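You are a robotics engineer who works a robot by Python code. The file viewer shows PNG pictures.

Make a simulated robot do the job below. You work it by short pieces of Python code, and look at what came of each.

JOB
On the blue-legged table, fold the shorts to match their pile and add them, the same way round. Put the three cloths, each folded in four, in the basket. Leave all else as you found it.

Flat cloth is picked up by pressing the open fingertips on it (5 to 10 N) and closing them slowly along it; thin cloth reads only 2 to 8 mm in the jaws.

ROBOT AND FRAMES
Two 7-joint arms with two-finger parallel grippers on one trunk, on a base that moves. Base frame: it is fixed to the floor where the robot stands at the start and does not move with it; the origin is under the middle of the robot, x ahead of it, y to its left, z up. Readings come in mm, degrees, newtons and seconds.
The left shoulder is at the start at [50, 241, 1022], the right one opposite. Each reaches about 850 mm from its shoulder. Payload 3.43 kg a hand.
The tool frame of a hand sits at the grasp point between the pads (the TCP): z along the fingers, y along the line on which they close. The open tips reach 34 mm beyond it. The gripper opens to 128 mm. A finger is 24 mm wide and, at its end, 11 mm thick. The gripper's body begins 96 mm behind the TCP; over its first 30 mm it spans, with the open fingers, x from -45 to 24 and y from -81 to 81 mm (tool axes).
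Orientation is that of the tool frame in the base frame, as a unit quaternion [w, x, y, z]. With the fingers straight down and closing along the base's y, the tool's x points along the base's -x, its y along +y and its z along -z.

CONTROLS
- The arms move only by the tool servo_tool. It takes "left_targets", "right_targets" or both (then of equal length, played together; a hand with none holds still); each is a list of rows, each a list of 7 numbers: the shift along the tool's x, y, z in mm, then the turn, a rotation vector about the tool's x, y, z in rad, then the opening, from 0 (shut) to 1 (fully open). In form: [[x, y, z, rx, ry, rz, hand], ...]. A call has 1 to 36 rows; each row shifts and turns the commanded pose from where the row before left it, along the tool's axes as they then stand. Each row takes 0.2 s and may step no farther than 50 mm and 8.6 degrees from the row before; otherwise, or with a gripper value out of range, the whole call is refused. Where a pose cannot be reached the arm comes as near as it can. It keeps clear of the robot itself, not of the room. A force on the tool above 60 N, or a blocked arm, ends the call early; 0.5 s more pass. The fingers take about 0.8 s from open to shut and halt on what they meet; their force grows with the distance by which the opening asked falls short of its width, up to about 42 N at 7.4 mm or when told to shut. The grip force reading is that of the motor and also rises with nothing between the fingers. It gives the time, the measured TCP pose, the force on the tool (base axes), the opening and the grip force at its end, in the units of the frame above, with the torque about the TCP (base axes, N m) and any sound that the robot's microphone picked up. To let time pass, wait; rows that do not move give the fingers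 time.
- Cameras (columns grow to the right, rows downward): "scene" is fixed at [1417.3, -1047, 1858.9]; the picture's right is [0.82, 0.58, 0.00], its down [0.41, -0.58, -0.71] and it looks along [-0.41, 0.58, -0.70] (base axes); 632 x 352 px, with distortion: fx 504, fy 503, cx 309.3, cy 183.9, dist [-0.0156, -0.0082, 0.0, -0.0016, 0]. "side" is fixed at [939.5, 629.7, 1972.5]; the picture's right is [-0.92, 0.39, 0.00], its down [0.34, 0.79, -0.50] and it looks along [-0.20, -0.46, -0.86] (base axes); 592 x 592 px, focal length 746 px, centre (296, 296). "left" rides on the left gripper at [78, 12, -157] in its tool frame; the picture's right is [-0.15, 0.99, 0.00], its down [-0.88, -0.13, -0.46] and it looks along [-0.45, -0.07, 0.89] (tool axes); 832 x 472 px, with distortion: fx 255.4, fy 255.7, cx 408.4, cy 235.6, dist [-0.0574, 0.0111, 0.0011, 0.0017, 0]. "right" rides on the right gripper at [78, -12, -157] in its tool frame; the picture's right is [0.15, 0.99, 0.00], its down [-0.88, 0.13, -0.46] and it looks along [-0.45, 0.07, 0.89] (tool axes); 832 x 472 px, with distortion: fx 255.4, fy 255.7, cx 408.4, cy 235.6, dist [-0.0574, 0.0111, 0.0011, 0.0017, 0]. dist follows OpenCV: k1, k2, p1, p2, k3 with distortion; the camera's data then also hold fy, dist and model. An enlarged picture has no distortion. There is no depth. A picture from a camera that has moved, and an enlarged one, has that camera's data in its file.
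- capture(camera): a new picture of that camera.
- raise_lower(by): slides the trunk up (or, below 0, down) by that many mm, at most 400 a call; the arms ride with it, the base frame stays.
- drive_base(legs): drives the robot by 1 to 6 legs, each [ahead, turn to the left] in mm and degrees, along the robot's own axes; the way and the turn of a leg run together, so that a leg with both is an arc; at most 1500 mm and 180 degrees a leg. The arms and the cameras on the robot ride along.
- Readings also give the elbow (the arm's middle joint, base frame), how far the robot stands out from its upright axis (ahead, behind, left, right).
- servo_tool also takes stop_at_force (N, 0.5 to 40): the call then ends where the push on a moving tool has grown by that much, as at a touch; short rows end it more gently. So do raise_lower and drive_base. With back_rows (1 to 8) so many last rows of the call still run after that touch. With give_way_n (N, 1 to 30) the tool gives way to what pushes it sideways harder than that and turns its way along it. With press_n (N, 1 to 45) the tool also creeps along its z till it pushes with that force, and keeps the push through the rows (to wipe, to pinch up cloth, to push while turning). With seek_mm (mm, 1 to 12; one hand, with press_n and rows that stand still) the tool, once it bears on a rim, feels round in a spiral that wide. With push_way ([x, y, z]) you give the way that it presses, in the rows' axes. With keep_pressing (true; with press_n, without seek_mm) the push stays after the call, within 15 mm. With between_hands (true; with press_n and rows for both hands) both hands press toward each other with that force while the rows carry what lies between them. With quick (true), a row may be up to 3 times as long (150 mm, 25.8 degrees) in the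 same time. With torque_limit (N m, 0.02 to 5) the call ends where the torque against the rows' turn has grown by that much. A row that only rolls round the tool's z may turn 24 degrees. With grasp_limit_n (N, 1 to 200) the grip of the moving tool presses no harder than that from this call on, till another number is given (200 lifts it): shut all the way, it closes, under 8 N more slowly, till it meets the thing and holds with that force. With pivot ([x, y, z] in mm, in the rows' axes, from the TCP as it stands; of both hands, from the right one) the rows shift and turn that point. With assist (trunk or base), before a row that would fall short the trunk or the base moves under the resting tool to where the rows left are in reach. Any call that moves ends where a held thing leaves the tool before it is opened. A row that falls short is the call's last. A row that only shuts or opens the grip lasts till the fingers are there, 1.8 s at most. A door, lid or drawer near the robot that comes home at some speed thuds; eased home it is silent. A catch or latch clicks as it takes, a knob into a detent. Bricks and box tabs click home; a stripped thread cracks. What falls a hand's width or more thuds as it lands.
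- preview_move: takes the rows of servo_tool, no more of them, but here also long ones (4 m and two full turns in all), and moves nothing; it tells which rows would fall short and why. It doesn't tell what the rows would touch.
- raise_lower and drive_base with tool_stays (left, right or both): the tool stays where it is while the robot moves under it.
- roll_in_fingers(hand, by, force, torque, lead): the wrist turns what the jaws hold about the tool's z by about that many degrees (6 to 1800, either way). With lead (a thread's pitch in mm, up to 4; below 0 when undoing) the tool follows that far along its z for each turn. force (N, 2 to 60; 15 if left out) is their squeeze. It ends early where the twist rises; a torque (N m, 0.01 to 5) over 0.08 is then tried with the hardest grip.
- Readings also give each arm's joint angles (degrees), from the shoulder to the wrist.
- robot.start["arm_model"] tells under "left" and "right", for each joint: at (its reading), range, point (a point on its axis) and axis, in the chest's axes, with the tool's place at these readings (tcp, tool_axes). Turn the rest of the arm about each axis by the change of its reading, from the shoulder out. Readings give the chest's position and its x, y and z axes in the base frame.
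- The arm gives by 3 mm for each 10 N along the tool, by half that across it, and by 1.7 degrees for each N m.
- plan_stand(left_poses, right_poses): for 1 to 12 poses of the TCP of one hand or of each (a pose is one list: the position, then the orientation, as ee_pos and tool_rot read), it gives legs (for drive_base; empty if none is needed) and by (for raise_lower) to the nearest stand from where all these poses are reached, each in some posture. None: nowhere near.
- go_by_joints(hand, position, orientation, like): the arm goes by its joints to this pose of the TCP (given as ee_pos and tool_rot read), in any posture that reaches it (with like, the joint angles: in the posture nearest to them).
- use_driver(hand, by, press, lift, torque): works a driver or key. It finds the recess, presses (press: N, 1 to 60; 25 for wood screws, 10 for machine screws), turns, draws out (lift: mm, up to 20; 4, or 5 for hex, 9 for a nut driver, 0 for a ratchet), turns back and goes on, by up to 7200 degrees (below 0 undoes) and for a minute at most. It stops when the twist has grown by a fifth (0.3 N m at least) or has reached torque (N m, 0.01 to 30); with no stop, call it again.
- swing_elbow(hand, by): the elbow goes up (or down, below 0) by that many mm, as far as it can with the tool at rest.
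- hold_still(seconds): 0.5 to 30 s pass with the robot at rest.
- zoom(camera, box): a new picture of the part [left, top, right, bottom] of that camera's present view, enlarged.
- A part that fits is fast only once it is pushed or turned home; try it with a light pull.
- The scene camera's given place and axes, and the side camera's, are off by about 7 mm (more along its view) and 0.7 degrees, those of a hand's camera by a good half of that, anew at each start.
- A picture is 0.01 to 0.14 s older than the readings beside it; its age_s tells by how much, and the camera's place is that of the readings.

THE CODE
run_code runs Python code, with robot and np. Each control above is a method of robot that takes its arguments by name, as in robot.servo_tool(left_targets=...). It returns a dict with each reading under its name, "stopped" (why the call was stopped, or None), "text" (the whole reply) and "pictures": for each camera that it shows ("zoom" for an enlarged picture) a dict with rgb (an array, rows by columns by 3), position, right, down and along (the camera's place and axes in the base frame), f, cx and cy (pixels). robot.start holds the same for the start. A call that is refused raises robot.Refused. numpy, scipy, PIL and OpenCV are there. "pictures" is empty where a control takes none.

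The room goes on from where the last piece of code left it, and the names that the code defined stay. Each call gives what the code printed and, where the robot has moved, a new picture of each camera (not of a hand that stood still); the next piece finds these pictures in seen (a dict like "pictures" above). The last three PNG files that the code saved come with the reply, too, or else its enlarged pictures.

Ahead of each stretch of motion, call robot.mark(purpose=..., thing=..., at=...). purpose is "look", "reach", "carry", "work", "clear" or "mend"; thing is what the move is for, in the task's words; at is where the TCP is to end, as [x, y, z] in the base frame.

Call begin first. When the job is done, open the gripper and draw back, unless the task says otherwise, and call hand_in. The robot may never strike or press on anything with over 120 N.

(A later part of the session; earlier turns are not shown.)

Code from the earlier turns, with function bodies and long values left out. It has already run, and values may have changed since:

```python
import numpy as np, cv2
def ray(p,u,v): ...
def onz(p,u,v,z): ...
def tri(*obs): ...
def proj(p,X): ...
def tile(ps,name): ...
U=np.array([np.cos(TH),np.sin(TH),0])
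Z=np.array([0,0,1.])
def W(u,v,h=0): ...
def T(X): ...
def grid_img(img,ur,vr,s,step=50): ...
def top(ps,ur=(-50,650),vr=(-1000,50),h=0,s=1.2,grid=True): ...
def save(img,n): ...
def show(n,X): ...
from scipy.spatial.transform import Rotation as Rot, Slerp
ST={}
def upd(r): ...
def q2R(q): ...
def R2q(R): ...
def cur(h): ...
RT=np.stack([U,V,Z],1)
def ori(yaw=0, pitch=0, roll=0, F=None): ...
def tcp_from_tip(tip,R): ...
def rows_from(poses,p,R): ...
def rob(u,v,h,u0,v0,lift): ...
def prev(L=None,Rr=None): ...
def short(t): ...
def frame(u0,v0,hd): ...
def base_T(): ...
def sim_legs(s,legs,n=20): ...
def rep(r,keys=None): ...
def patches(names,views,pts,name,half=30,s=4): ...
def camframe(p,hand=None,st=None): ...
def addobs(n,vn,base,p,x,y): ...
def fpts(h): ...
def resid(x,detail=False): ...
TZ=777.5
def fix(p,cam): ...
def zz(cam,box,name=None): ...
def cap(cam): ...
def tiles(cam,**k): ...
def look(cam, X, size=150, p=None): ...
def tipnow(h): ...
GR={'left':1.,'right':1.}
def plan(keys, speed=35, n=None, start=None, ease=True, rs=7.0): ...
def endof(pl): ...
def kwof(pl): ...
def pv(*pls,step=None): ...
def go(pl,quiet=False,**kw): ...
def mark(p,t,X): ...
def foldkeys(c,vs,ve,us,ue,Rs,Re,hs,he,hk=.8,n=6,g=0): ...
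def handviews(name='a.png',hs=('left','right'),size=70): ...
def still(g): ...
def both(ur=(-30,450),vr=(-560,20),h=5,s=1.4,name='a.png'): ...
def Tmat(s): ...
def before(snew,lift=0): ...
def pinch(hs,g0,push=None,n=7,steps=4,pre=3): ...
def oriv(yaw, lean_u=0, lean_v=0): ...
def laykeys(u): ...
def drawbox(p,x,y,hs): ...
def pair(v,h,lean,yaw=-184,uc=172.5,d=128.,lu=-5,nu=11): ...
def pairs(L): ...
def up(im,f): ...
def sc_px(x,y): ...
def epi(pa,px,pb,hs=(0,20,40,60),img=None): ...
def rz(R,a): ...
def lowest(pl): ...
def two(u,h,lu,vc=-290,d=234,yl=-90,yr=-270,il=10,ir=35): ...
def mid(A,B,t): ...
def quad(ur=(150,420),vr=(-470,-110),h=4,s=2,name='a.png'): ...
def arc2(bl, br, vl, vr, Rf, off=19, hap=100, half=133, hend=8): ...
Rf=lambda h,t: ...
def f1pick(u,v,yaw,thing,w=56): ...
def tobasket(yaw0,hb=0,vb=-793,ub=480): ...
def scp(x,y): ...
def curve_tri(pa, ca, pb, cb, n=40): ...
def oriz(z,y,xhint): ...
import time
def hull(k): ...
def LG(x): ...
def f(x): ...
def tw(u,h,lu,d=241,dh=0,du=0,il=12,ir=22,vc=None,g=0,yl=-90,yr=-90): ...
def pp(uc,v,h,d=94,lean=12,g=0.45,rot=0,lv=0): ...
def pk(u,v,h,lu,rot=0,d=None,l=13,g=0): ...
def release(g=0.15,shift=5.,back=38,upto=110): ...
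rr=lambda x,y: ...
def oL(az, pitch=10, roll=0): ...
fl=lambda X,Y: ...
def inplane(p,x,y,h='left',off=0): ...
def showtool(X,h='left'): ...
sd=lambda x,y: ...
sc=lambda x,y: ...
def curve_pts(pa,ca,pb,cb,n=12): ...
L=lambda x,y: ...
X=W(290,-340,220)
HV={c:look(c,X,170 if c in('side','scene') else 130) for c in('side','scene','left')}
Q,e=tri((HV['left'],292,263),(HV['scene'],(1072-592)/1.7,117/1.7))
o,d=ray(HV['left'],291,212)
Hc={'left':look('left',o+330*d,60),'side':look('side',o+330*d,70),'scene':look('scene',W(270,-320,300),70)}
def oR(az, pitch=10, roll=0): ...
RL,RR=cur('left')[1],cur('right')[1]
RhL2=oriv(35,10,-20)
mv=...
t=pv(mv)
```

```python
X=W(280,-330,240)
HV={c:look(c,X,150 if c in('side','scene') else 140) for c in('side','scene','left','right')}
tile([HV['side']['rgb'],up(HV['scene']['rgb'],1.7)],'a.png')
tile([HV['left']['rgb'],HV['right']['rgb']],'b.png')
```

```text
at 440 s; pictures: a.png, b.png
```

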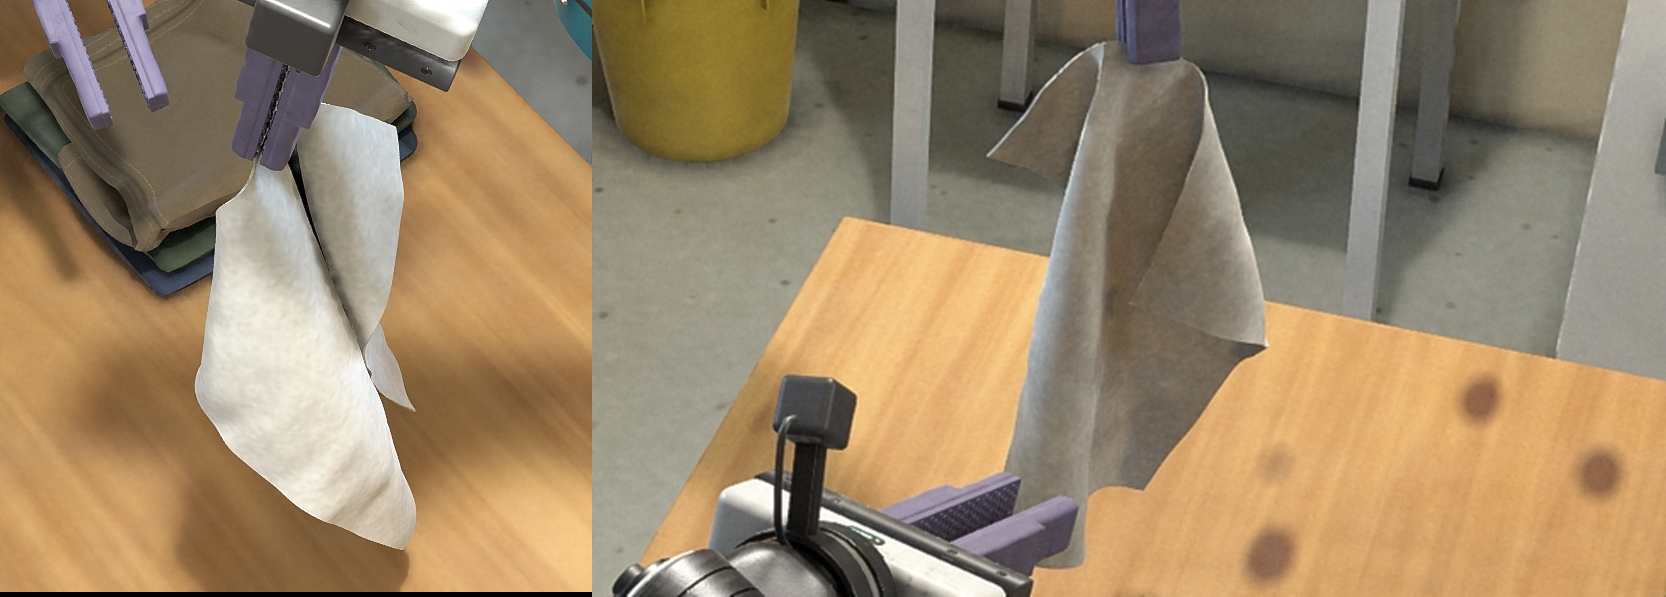

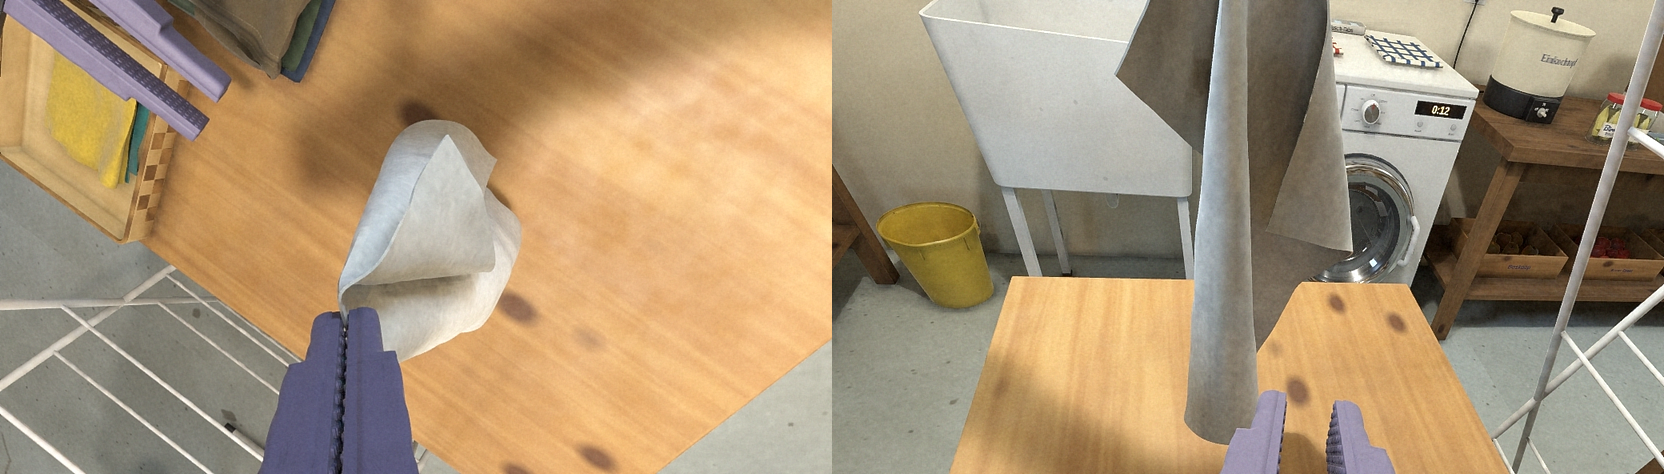

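```python
sc=lambda x,y:((x-592)/1.7,y/1.7); rr=lambda x,y:(x-832,y)
P,e=tri((HV['scene'],*sc(1130,304)),(HV['right'],*rr(1268,233))); print('P',T(P),e,np.linalg.norm(P-tipnow('left')))
Q,e=tri((HV['scene'],*sc(987,155)),(HV['right'],*rr(1115,75))); print('Q',T(Q),e,np.linalg.norm(Q-tipnow('left')),proj(HV['left'],Q))
print('P low edge'); 
for x in curve_pts(HV['scene'],[sc(1170,320),sc(1210,336),sc(1245,344),sc(1267,346)],HV['right'],[rr(1268,233),rr(1300,240),rr(1330,247),rr(1352,250)]): print(T(x))
print('P top edge'); 
for x in curve_pts(HV['scene'],[sc(1145,275),sc(1165,230),sc(1190,165),sc(1205,110)],HV['right'],[rr(1268,233),rr(1283,185),rr(1303,120),rr(1320,50),rr(1328,0)]): print(T(x))
print('Q edges')
for x in curve_pts(HV['scene'],[sc(1010,130),sc(1040,90),sc(1070,60)],HV['left'],[(446,134),(420,180),(395,235),(370,270),(345,290)]): print(T(x))
for x in curve_pts(HV['scene'],[sc(1010,165),sc(1040,175),sc(1060,182)],HV['left'],[(446,134),(470,165),(487,195),(495,250),(493,270)]): print(T(x))
Hp={c:look(c,P,70) for c in('scene','right')}
tile([up(Hp['scene']['rgb'],1.35),Hp['right']['rgb']],'a.png')
```

```text
P [ 284.  -341.1  247.8] [1.5, 1.5] 129.8318314622152
Q [ 206.8 -332.8  314.8] [1.5, 1.5] 96.30702848304095 [445.1 133. ]
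P low edge
[ 303.2 -336.5  240.9]
[ 324.7 -339.9  238.6]
[ 341.7 -335.3  234.5]
[ 350.1 -320.4  225.2]
P top edge
[ 290.1 -342.2  269.9]
[ 297.5 -338.4  296.2]
[ 305.5 -330.5  330.4]
[ 308.8 -314.7  349.9]
Q edges
[ 215.5 -329.3  329.9]
[ 228.8 -324.2  352.4]
[ 241.6 -320.3  369.4]
[ 213.3 -320.1  302.8]
[ 224.7 -303.8  288.4]
[ 233.1 -297.8  281.8]
at 440 s; pictures: a.png
```

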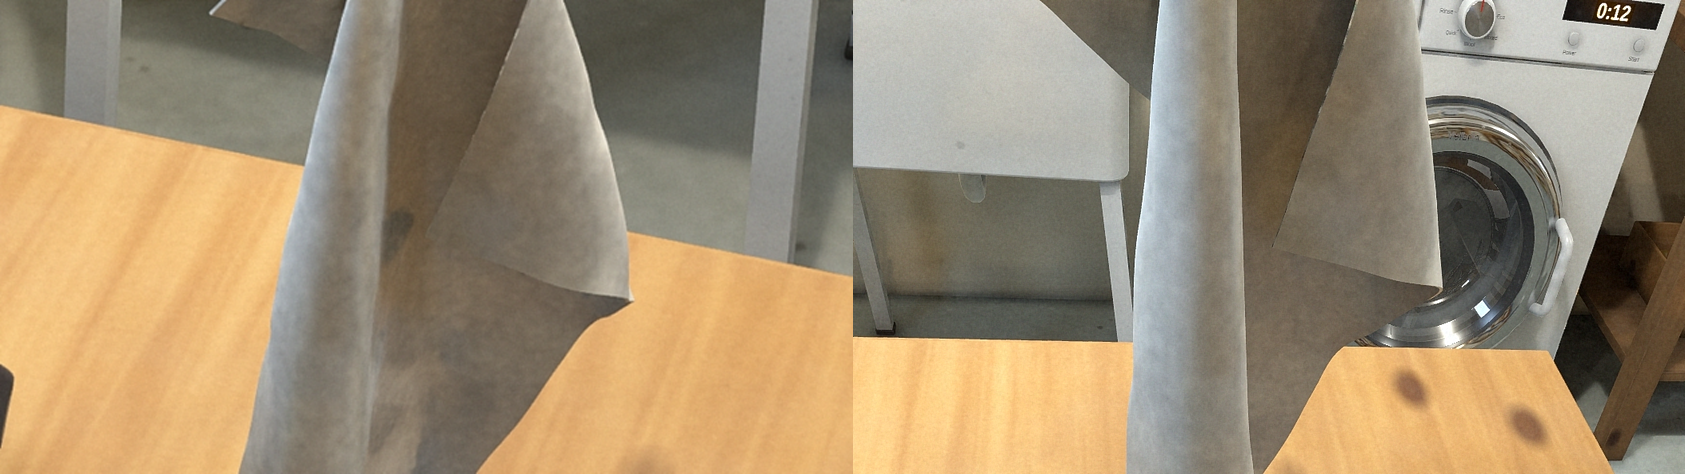

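```python
Q,e=tri((HV['scene'],*sc(987,155)),(HV['right'],*rr(1115,75)),(HV['left'],446,134)); print(T(Q),e)
Q_=T(Q)
Rq=oriz((0.58,0.77,-0.27),(-0.71,0.62,0.26),(0,0,1)); zT=RT.T@Rq[:,2]; xT=RT.T@Rq[:,0]; print(RT.T@Rq)
tq=Q_+16*zT+2*xT
RR=cur('right')[1]
mv=plan({'right':[(W(*(tq-100*zT+[30,0,-25])),mid(RR,Rq,.7),0.16),(W(*(tq-50*zT)),Rq,0.15),(W(*tq),Rq,0.15)]},speed=22)
t=pv(mv); print(t,lowest(mv))
if 'every row' in t:
    mark('reach','white cloth',mv['right'][-1][0])
    r=go(mv)
    X=tipnow('right')
    Hc={c:look(c,X,45) for c in('left','right')}
    tile([Hc['left']['rgb'],Hc['right']['rgb']],'a.png')
```

```text
[ 206.8 -332.3  314.6] [1.6, 1.5, 0.2]
[[ 0.4  0.7  0.6]
 [ 0.  -0.6  0.8]
 [ 0.9 -0.3 -0.3]]
[[13] rows->13] every row is in reach {'right': 257}
t=443.4 stopped=None
 left: tipT=[ 279.8 -314.4  375. ] w=1.8 gf=41.9 F=[-0.4, -0.6, -0.3] q=[149.3, 33.5, -114.6, 66.7, 141.4, -99.1, 73.8] el=[ 10.3 -95.4 467.4]
 right: tipT=[ 217.1 -320.4  312.3] w=19.6 gf=0.0 F=[2.2, 1.6, -0.3] q=[115.3, 19.8, -80.7, 124.6, -130.8, 55.3, 94.2] el=[ 129.4 -820.1  371.5]
  ["right joints allow a turn about the tool's z of: [130.0, -330.0]"]
at 443 s; pictures: scene, right, side, a.png
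```

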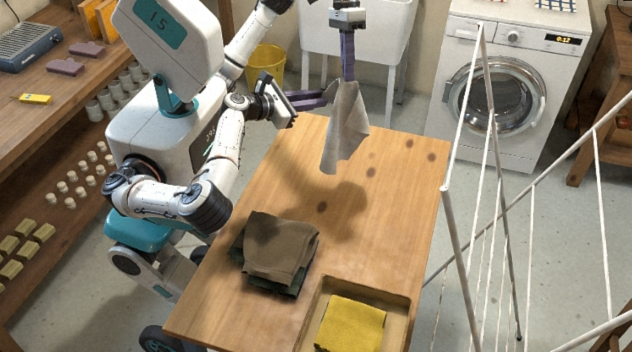

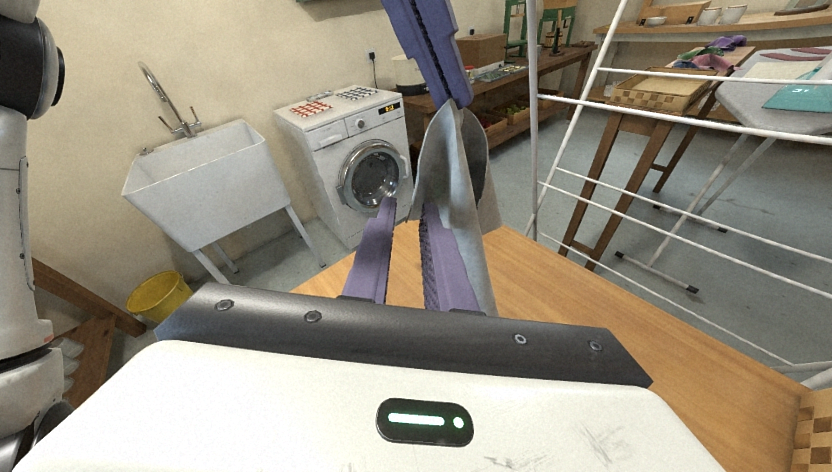

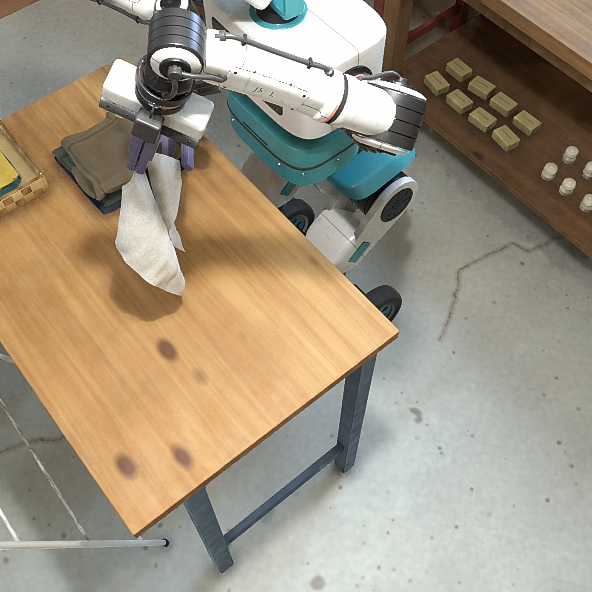

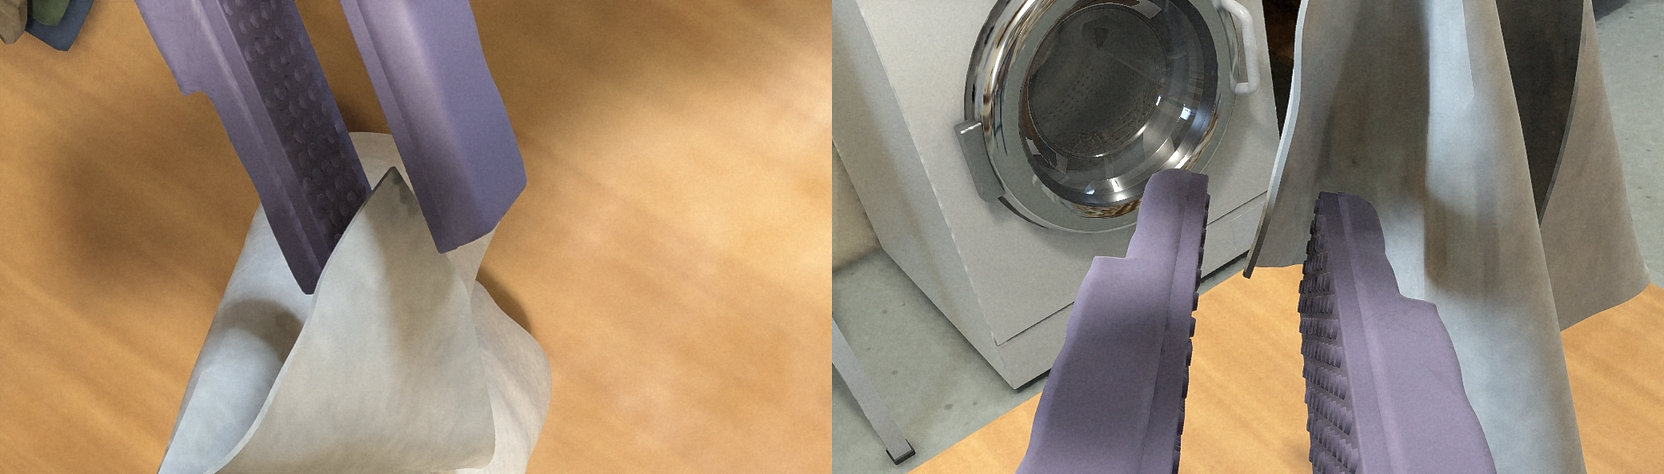

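```python
mark('work','white cloth',cur('right')[0])
r=rep(robot.servo_tool(right_targets=[[1,0,2,0,0,0,0.06],still(0),still(0),still(0)])); GR['right']=0
print(np.linalg.norm(tipnow('left')-tipnow('right')))
def oLt(az,pitch=10):
    return oL(az,pitch)@Rot.from_euler('z',180,degrees=True).as_matrix()
RL,RR=cur('left')[1],cur('right')[1]
Rv=oriv(-90,20,15)
up2=plan({'left':[(W(285,-345,365),oriv(70,5,-45),0),(W(290,-420,345),oriv(88,0,-70),0),(W(292,-468,338),oLt(92,8),0)],
          'right':[(W(245,-400,375),mid(RR,Rv,.5),0),(W(280,-455,425),mid(RR,Rv,.9),0),(W(292,-461,440),Rv,0)]},speed=22,rs=6)
print([round(np.linalg.norm(a[0]+34*a[1][:,2]-b[0]-34*b[1][:,2])) for a,b in zip(up2['left'],up2['right'])])
tr_=plan({'left':[(W(290,-400,210),oLt(92,16),0)]},start=endof(up2))
kW=dict(d=235,dh=-15,il=14,ir=20,yl=90)
st={**endof(up2),**endof(tr_)}
fo=plan(pairs([tw(200,280,0,**kW),tw(270,236,-4,**kW),tw(412,90,0,**kW),tw(310,85,20,**kW),tw(246,13,33,**kW)]),start=st,speed=45)
print(pv(up2,tr_)); print(pv(up2,tr_,fo))
```

```text
t=444.9 stopped=None
 left: tipT=[ 279.8 -314.3  375. ] w=1.8 gf=42.0 F=[-0.6, -0.8, -0.2] q=[149.3, 33.5, -114.6, 66.7, 141.4, -99.1, 73.8] el=[ 10.3 -95.4 467.4]
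 right: tipT=[ 218.5 -318.7  313.2] w=1.8 gf=41.6 F=[2.0, 0.9, 0.9] q=[115.3, 19.5, -80.6, 124.1, -130.7, 55.1, 93.9] el=[ 129.7 -819.1  371.5]
87.24039322124983
[86, 82, 78, 74, 71, 68, 67, 67, 69, 71, 74, 77, 81, 85, 89, 94, 99, 102]
[[18, 7] rows->25] every row is in reach
[[18, 7, 26] rows->36] every row is in reach
at 445 s; pictures: scene, right, side
```

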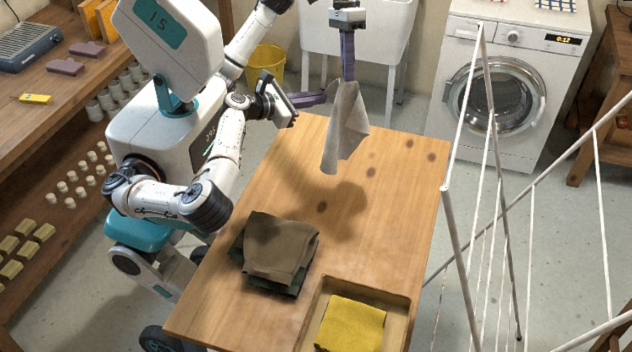

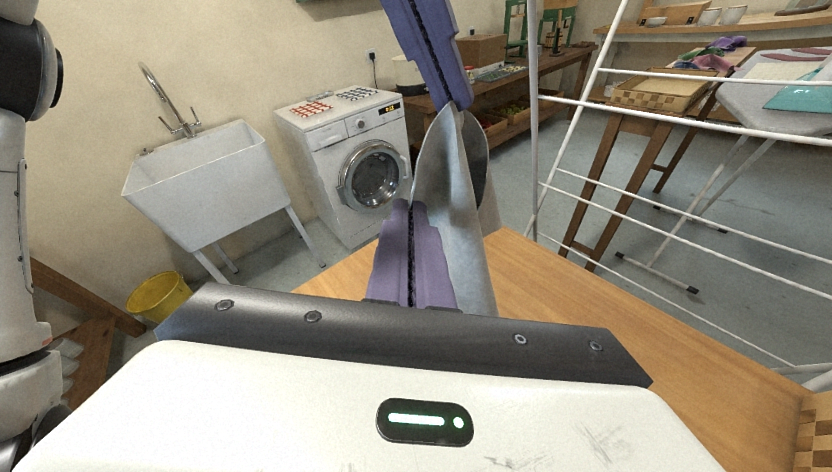

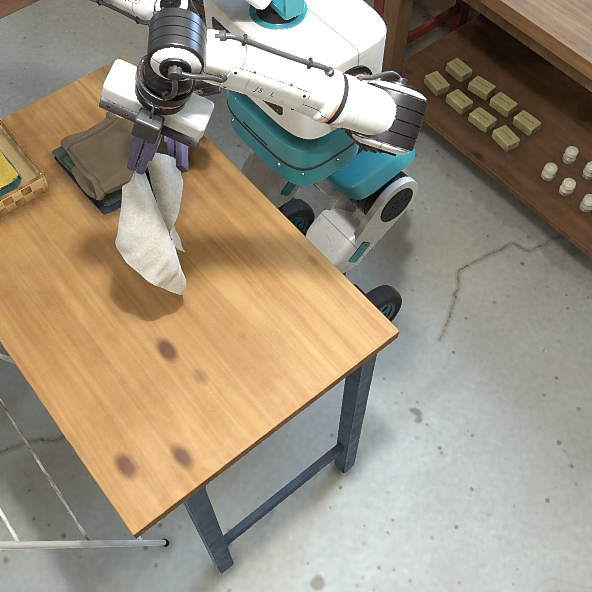

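```python
X=W(255,-325,310)
a=look('side',X,130); b=look('scene',X,130)
tile([a['rgb'],b['rgb']],'a.png')
handviews('b.png',size=110)
for h in('left','right'): print(h,T(tipnow(h)),ST[h+'_joint angles'],GR[h])
```

```text
left [ 279.8 -314.3  375. ] [149.3, 33.5, -114.6, 66.7, 141.4, -99.1, 73.8] 0.0
right [ 218.5 -318.7  313.2] [115.3, 19.5, -80.6, 124.1, -130.7, 55.1, 93.9] 0
at 445 s; pictures: a.png, b.png
```

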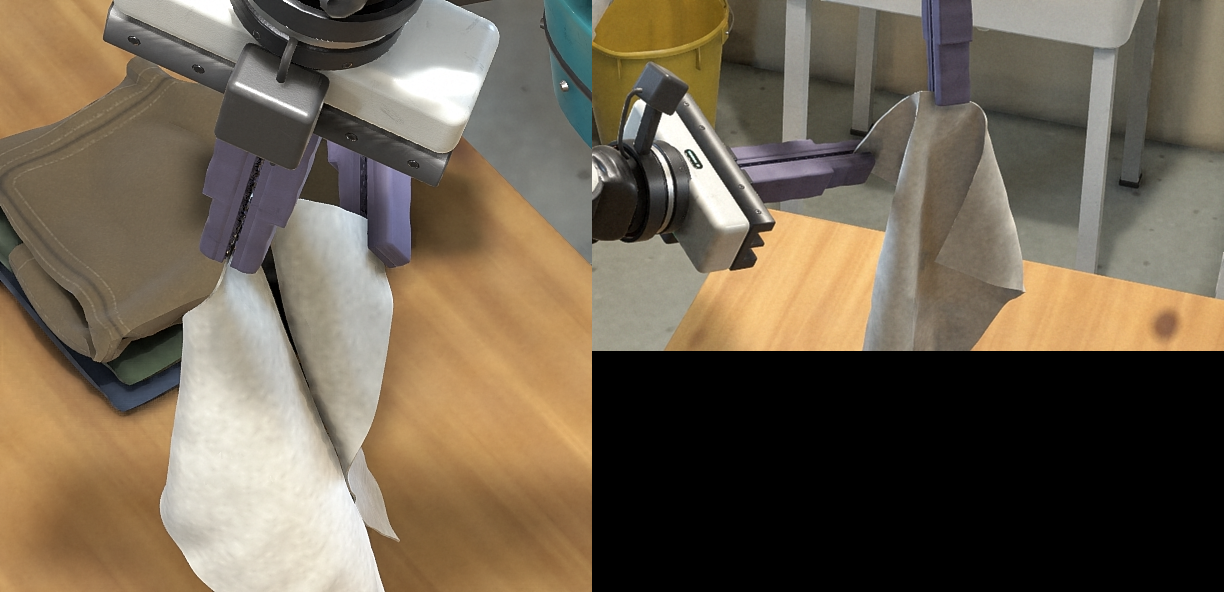

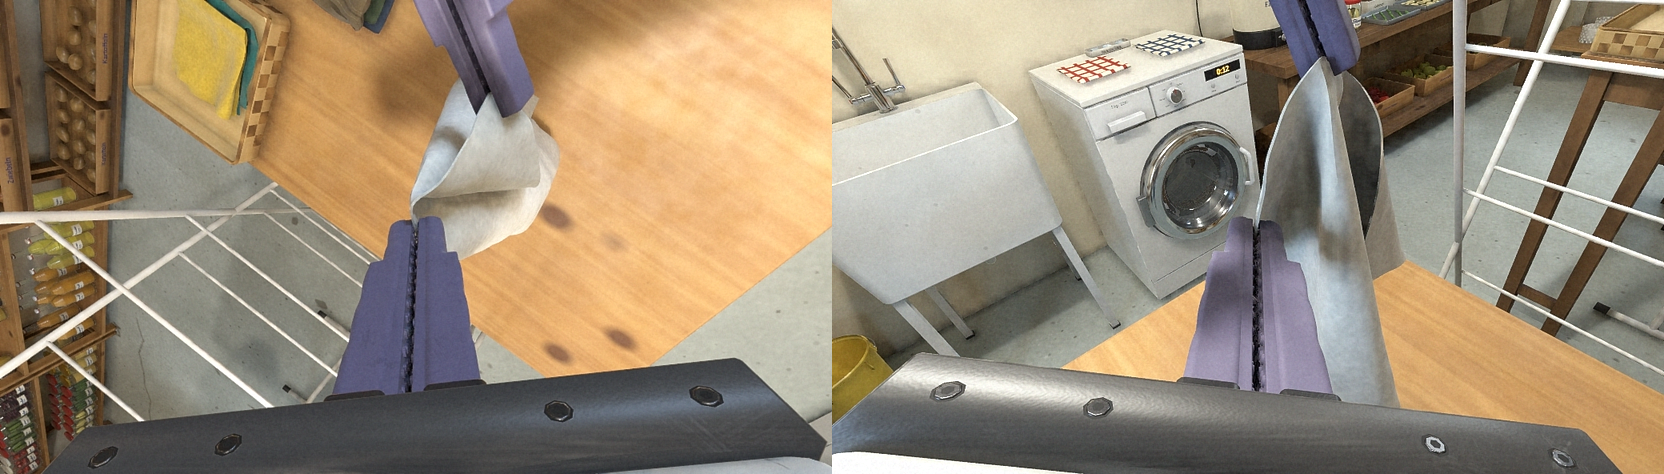

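```python
def tips(pl,h): return np.array([T(p+34*R[:,2]) for p,R,g in pl[h]])
L=tips(up2,'left');Rr=tips(up2,'right')
for a,b in zip(L,Rr): print(a,b,round(np.linalg.norm(a-b)))
```

```text
[ 280.  -314.3  375. ] [ 219.  -322.2  315.6] 86
[ 280.4 -315.   374.8] [ 220.5 -329.8  320.8] 82
[ 280.9 -316.9  374.1] [ 222.8 -339.8  328. ] 78
[ 281.5 -319.8  373.2] [ 225.7 -349.8  335.3] 74
[ 282.2 -323.5  371.9] [ 228.9 -359.8  342.8] 71
[ 282.8 -328.   370.4] [ 232.5 -369.7  350.5] 68
[ 283.5 -333.1  368.8] [ 236.4 -379.6  358.4] 67
[ 284.2 -338.7  367. ] [ 240.4 -389.5  366.3] 67
[ 285.  -344.6  365.1] [ 244.7 -399.4  374.5] 69
[ 285.7 -352.3  362.7] [ 249.7 -409.9  383. ] 71
[ 286.6 -363.2  359.4] [ 255.7 -421.5  392.2] 74
[ 287.5 -376.5  355.5] [ 262.4 -432.9  401.6] 77
[ 288.4 -391.7  351.4] [ 269.2 -443.2  410.8] 81
[ 289.4 -407.9  347.5] [ 275.7 -451.2  419.4] 85
[ 290.2 -424.5  344.2] [ 281.4 -456.   426.9] 89
[ 291.1 -444.   341.1] [ 286.6 -459.2  433.5] 94
[ 291.7 -460.2  339. ] [ 290.3 -460.7  438. ] 99
[ 292. -468.  338.] [ 292. -461.  440.] 102
at 445 s; pictures: none, as the robot has not moved
```

```python
n=len(up2['left']); w=np.clip((np.arange(n)-8)/(n-1-8),0,1)**1.5
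up3={'left':[(p+Z*12*k,R,g) for (p,R,g),k in zip(up2['left'],w)],'right':up2['right']}
print([round(np.linalg.norm(a-b)) for a,b in zip(tips(up3,'left'),tips(up3,'right'))])
t=pv(up3); print(t)
if 'every row' in t:
    mark('work','white cloth',up3['right'][-1][0])
    r=go(up3)
    X=W(292,-465,340)
    a=look('side',X,150); b=look('scene',X,150)
    tile([a['rgb'],b['rgb']],'a.png')
    handviews('b.png',size=110)
```

```text
[86, 82, 78, 74, 71, 68, 67, 67, 69, 71, 73, 76, 78, 81, 83, 86, 89, 90]
[[18] rows->18] every row is in reach
t=448.9 stopped=None
 left: tipT=[ 291.8 -466.8  355.2] w=1.8 gf=41.8 F=[-0.5, 3.8, 5.0] q=[87.8, 49.3, -59.5, 94.0, 146.7, -54.7, 132.9] el=[ 82.4 -28.1 243.5]
 right: tipT=[ 292.2 -461.6  437.5] w=1.8 gf=42.4 F=[2.2, 1.1, -8.9] q=[139.3, -4.4, -79.0, 33.8, -69.1, 108.6, -37.2] el=[  59.5 -689.8  477.5]
  ["left joints allow a turn about the tool's z of: [320.0, -50.0]", "right joints allow a turn about the tool's z of: [210.0, -130.0]"]
at 450 s; pictures: scene, right, left, side, a.png, b.png
```

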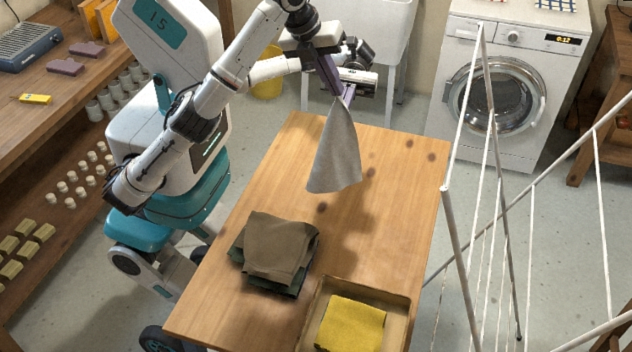

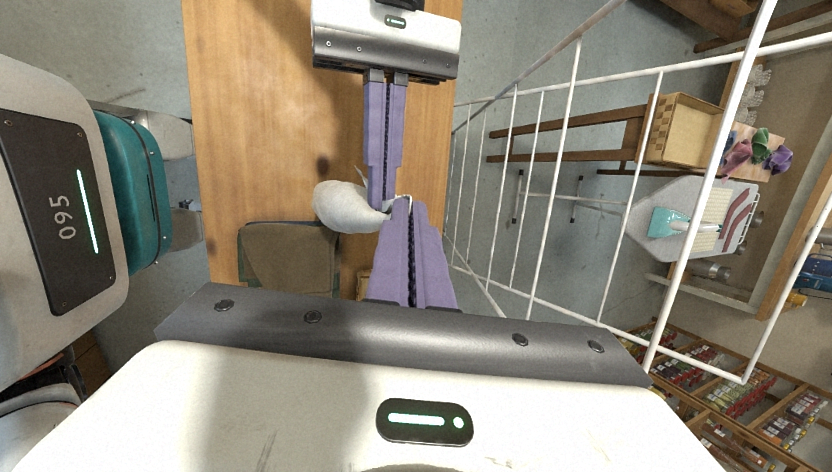

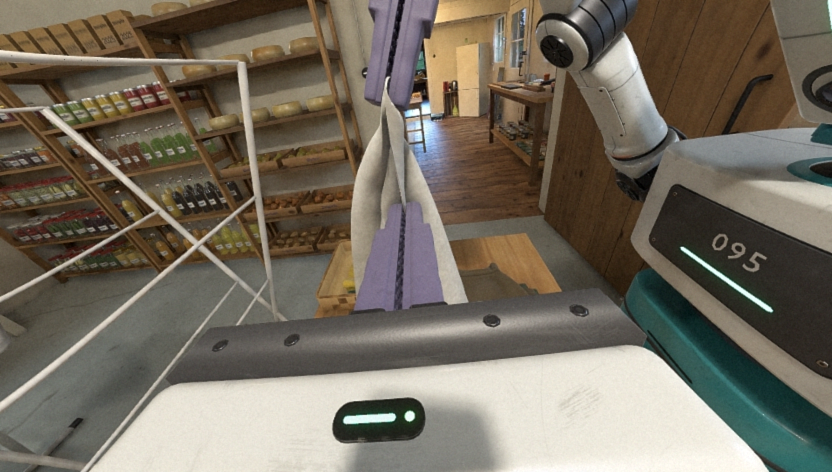

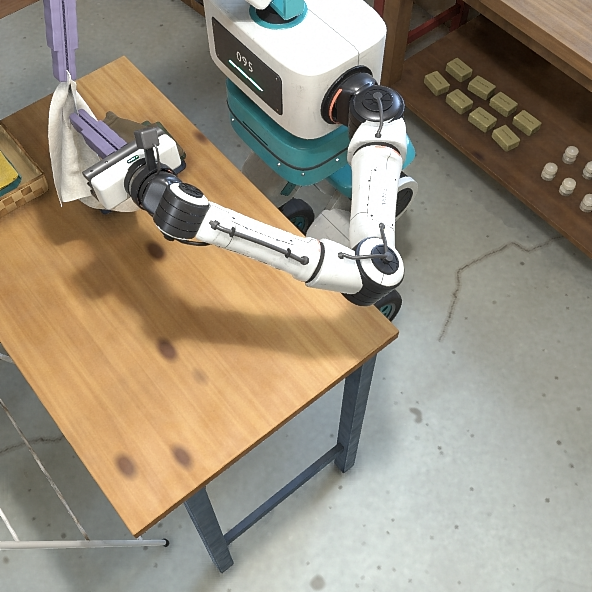

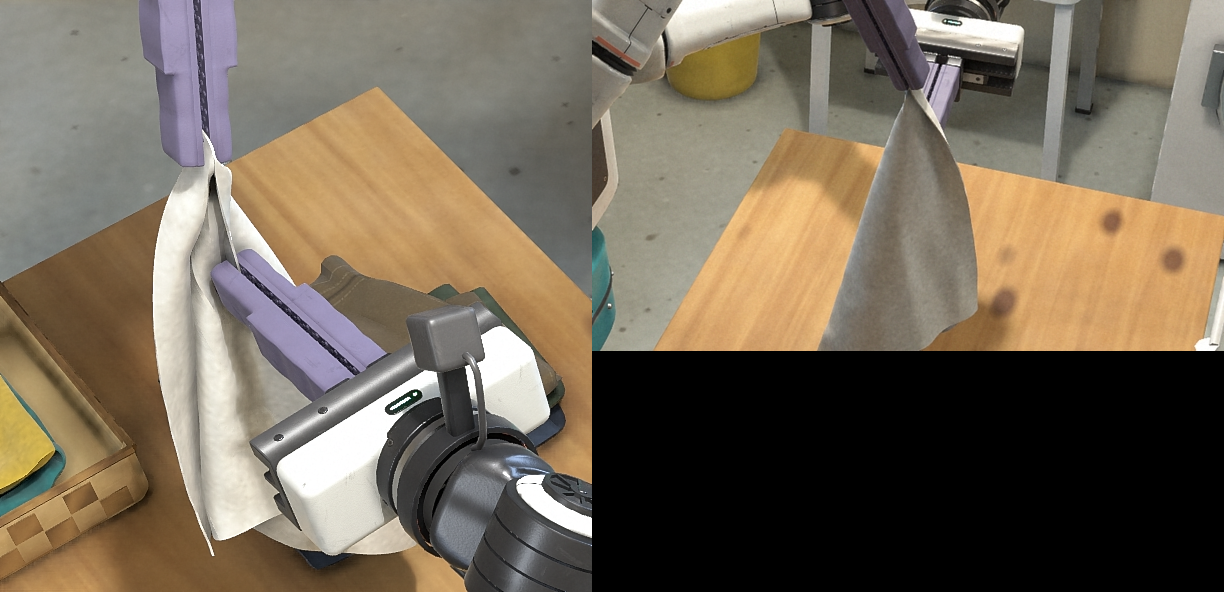

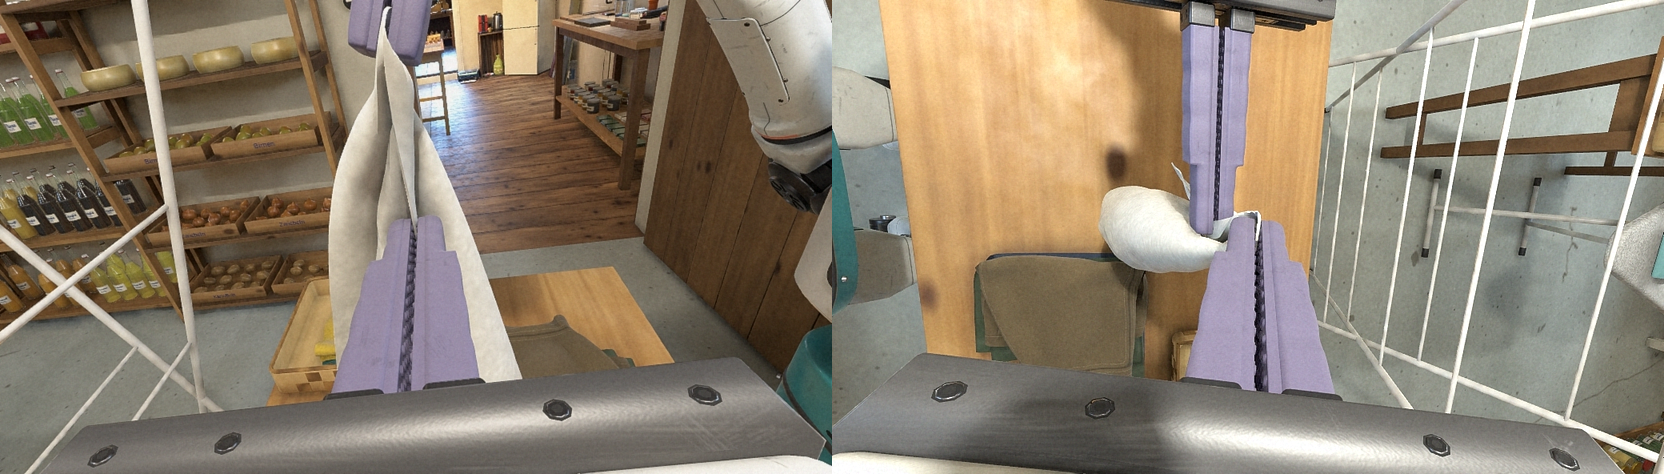

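```python
pr=look('right',W(285,-445,250),90); ps=look('side',W(285,-450,280),110)
tile([pr['rgb'],ps['rgb']],'a.png')
print(pr['rgb'].shape)
```

```text
(474, 832, 3)
at 453 s; pictures: a.png
```

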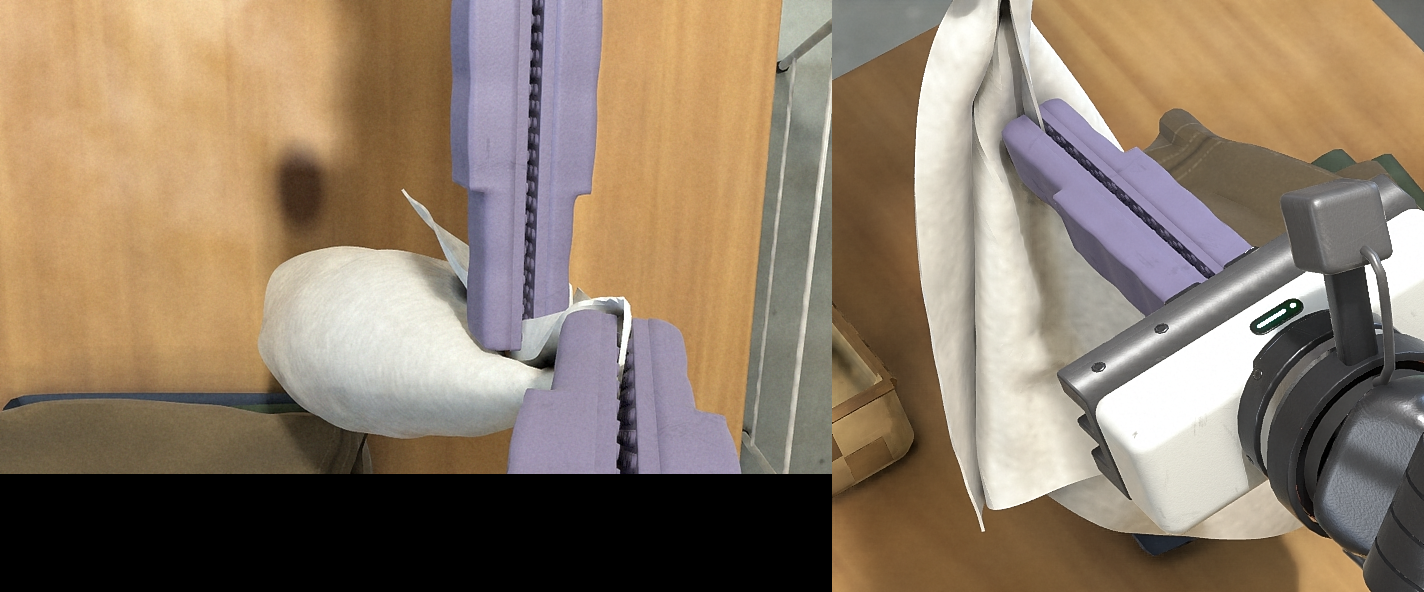

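```python
for hh in(170,185,200,215): print(hh,T(onz(pr,402,189,TZ+hh)) if 1 else '')
print(tri((pr,577,288),(ps,982-832,530)),T(tri((pr,577,288),(ps,982-832,530))[0]))
```

```text
170 [ 287.7 -422.2  170. ]
185 [ 285.4 -422.5  185. ]
200 [ 283.2 -422.8  200. ]
215 [ 280.9 -423.   215. ]
(array([1001.3, -215.4,  971.7]), [0.3, 0.3]) [ 366.8 -463.2  194.2]
at 453 s; pictures: none, as the robot has not moved
```

```python
R=oLt(92,8)
a=plan({'left':[(W(292,-472,357),R,0.095)]},n=4,ease=False)
a['left']=[(p,R_,0.095) for p,R_,g in a['left']]
b=plan({'left':[(W(291,-474,320),R,0.095),(W(289,-466,262),R,0.095)]},start=endof(a),speed=14)
sl={'left':a['left']+b['left']}
t=pv(sl); print(t)
if 'every row' in t:
    mark('work','white cloth',sl['left'][-1][0])
    r=go(sl)
    pr=look('right',W(285,-445,250),90); ps=look('side',W(285,-450,260),130); pl_=look('left',tipnow('left'),90); pc=look('scene',W(285,-450,260),130)
    tile([pr['rgb'],ps['rgb']],'a.png'); tile([pl_['rgb'],pc['rgb']],'b.png')
```

```text
[[13] rows->13] every row is in reach
t=455.4 stopped=None
 left: tipT=[ 289.4 -465.9  257.6] w=11.9 gf=0.1 F=[-0.8, 1.5, -0.4] q=[75.6, 52.8, -59.9, 100.2, 144.6, -51.4, 124.1] el=[ 64.6 -14.4 200.5]
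 right: tipT=[ 292.2 -461.1  439.7] w=1.8 gf=42.3 F=[1.9, 3.2, -1.3] q=[139.3, -4.0, -78.7, 34.2, -68.9, 108.2, -37.3] el=[  59.6 -693.   477.5]
  ["left joints allow a turn about the tool's z of: [320.0, -60.0]"]
at 456 s; pictures: scene, left, side, a.png, b.png
```

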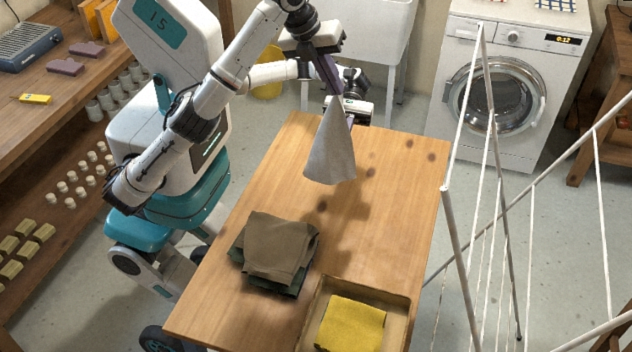

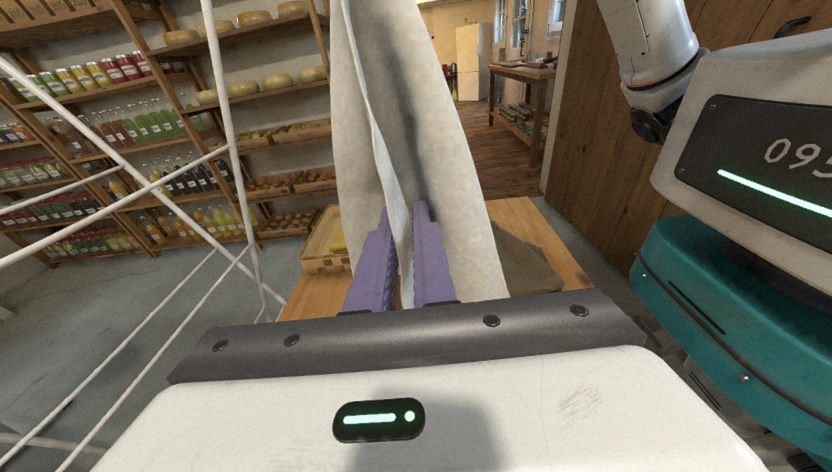

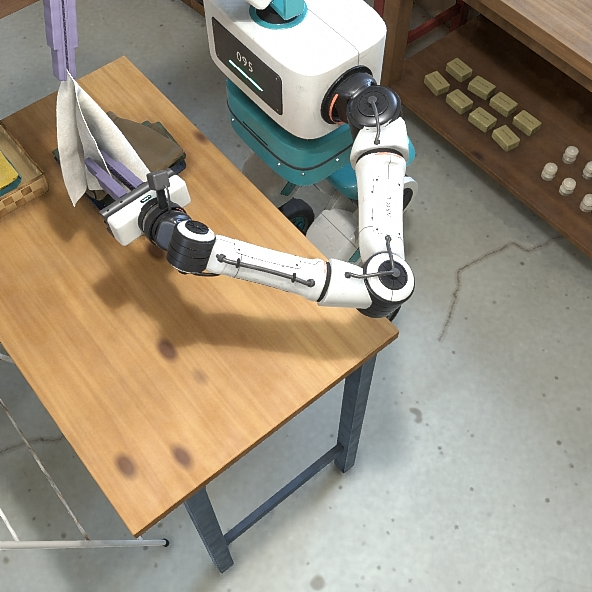

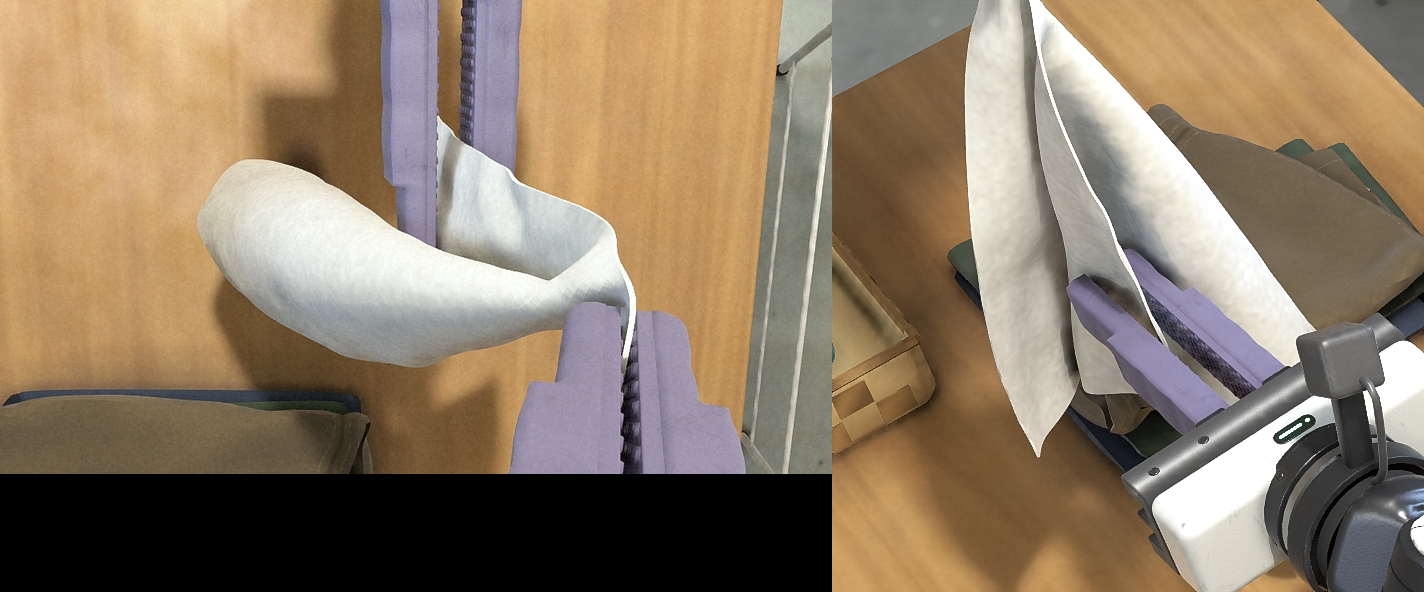

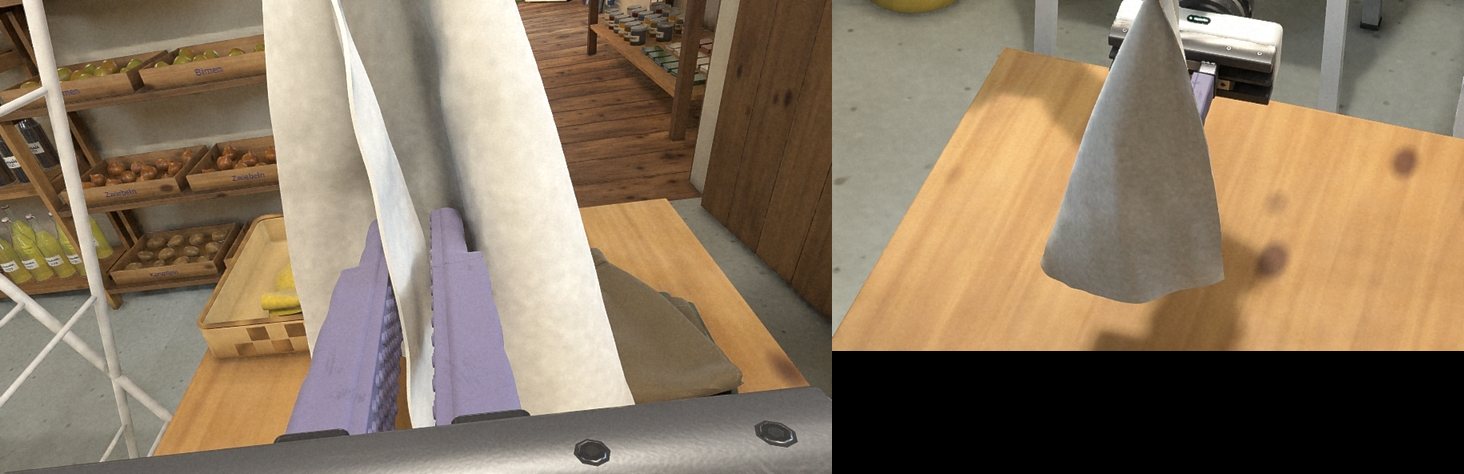

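```python
curve_tri(ps,[(1042-832,70),(1072-832,150),(1105-832,205),(1125-832,255),(1150-832,310),(1168-832,345)],pr,[(630,300),(617,250),(603,215),(560,197),(517,180),(505,165),(470,148),(440,117),(425,102)])
p2=look('side',W(289,-420,215),50); p3=look('right',W(289,-420,215),45)
tile([p2['rgb'],p3['rgb']],'a.png')
for hh in(170,185,200,215): print(hh,T(onz(pr,440,117,TZ+hh)))
for pt in[(1085-832,393),(1140-832,395)]:
    for uu in (289,300,315):
        o,d=ray(ps,*pt); t=(uu-T(o)[0])/(d@U); print(pt,T(o+t*d))
```

```text
(210, 70) [ 295.  -430.8  417.7] [0.0, 0.0]
(240, 150) [ 295.7 -426.1  378.2] [0.0, 0.0]
(273, 205) [ 292.  -420.7  348.5] [0.0, 0.0]
(293, 255) [ 292.5 -415.4  323.4] [0.0, 0.0]
(318, 310) [ 291.6 -410.4  292.5] [0.0, 0.0]
(336, 345) [ 290.8 -405.2  273.9] [0.1, 0.1]
170 [ 303.8 -389.6  170. ]
185 [ 301.  -391.1  185. ]
200 [ 298.1 -392.5  200. ]
215 [ 295.3 -393.9  215. ]
(253, 393) [ 289.  -559.6   89.4]
(253, 393) [ 300.  -519.8  137. ]
(253, 393) [ 315.  -465.7  201.7]
(308, 395) [ 289.  -472.7  172.6]
(308, 395) [ 300.  -436.7  216.5]
(308, 395) [ 315.  -387.6  276.4]
at 457 s; pictures: a.png
```

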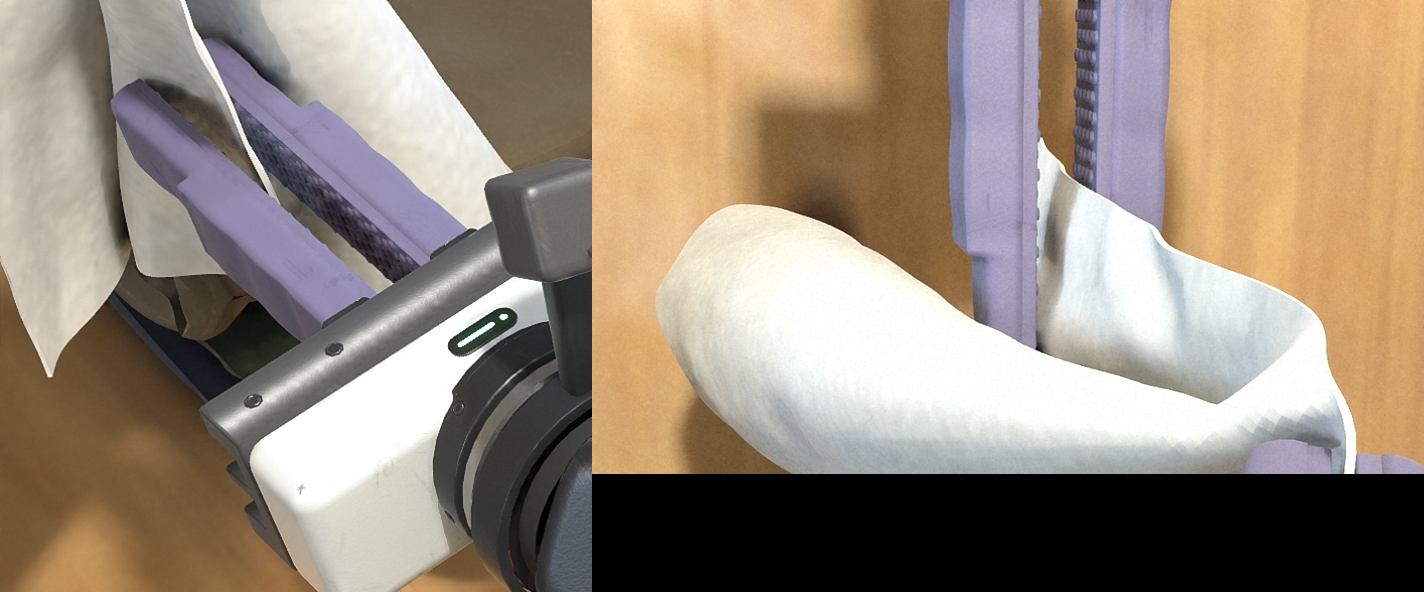

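```python
R=oLt(92,11)
sl=plan({'left':[(W(291,-446,236),oLt(92,10),0.095),(W(293,-423,213),R,0.095)]},speed=14)
t=pv(sl); print(t)
if 'every row' in t:
    mark('work','white cloth',sl['left'][-1][0])
    r=go(sl)
    pr=look('right',W(289,-410,215),50); ps=look('side',W(289,-410,225),70); pl_=look('left',tipnow('left'),70); pc=look('scene',W(285,-420,230),90)
    tile([pr['rgb'],ps['rgb']],'a.png'); tile([pl_['rgb'],pc['rgb']],'b.png')
```

```text
[[7] rows->7] every row is in reach
t=458.7 stopped=None
 left: tipT=[ 292.7 -422.1  212.6] w=11.9 gf=0.1 F=[-0.8, 0.8, -1.9] q=[70.5, 58.0, -59.9, 98.5, 147.7, -56.4, 115.7] el=[ 39.3   2.4 191.5]
 right: tipT=[ 292.1 -461.1  439.8] w=1.8 gf=41.8 F=[1.9, 3.3, -1.2] q=[139.3, -4.0, -78.7, 34.1, -68.9, 108.2, -37.3] el=[  59.6 -693.   477.5]
  ["left joints allow a turn about the tool's z of: [310.0, -60.0]"]
at 459 s; pictures: scene, left, side, a.png, b.png
```

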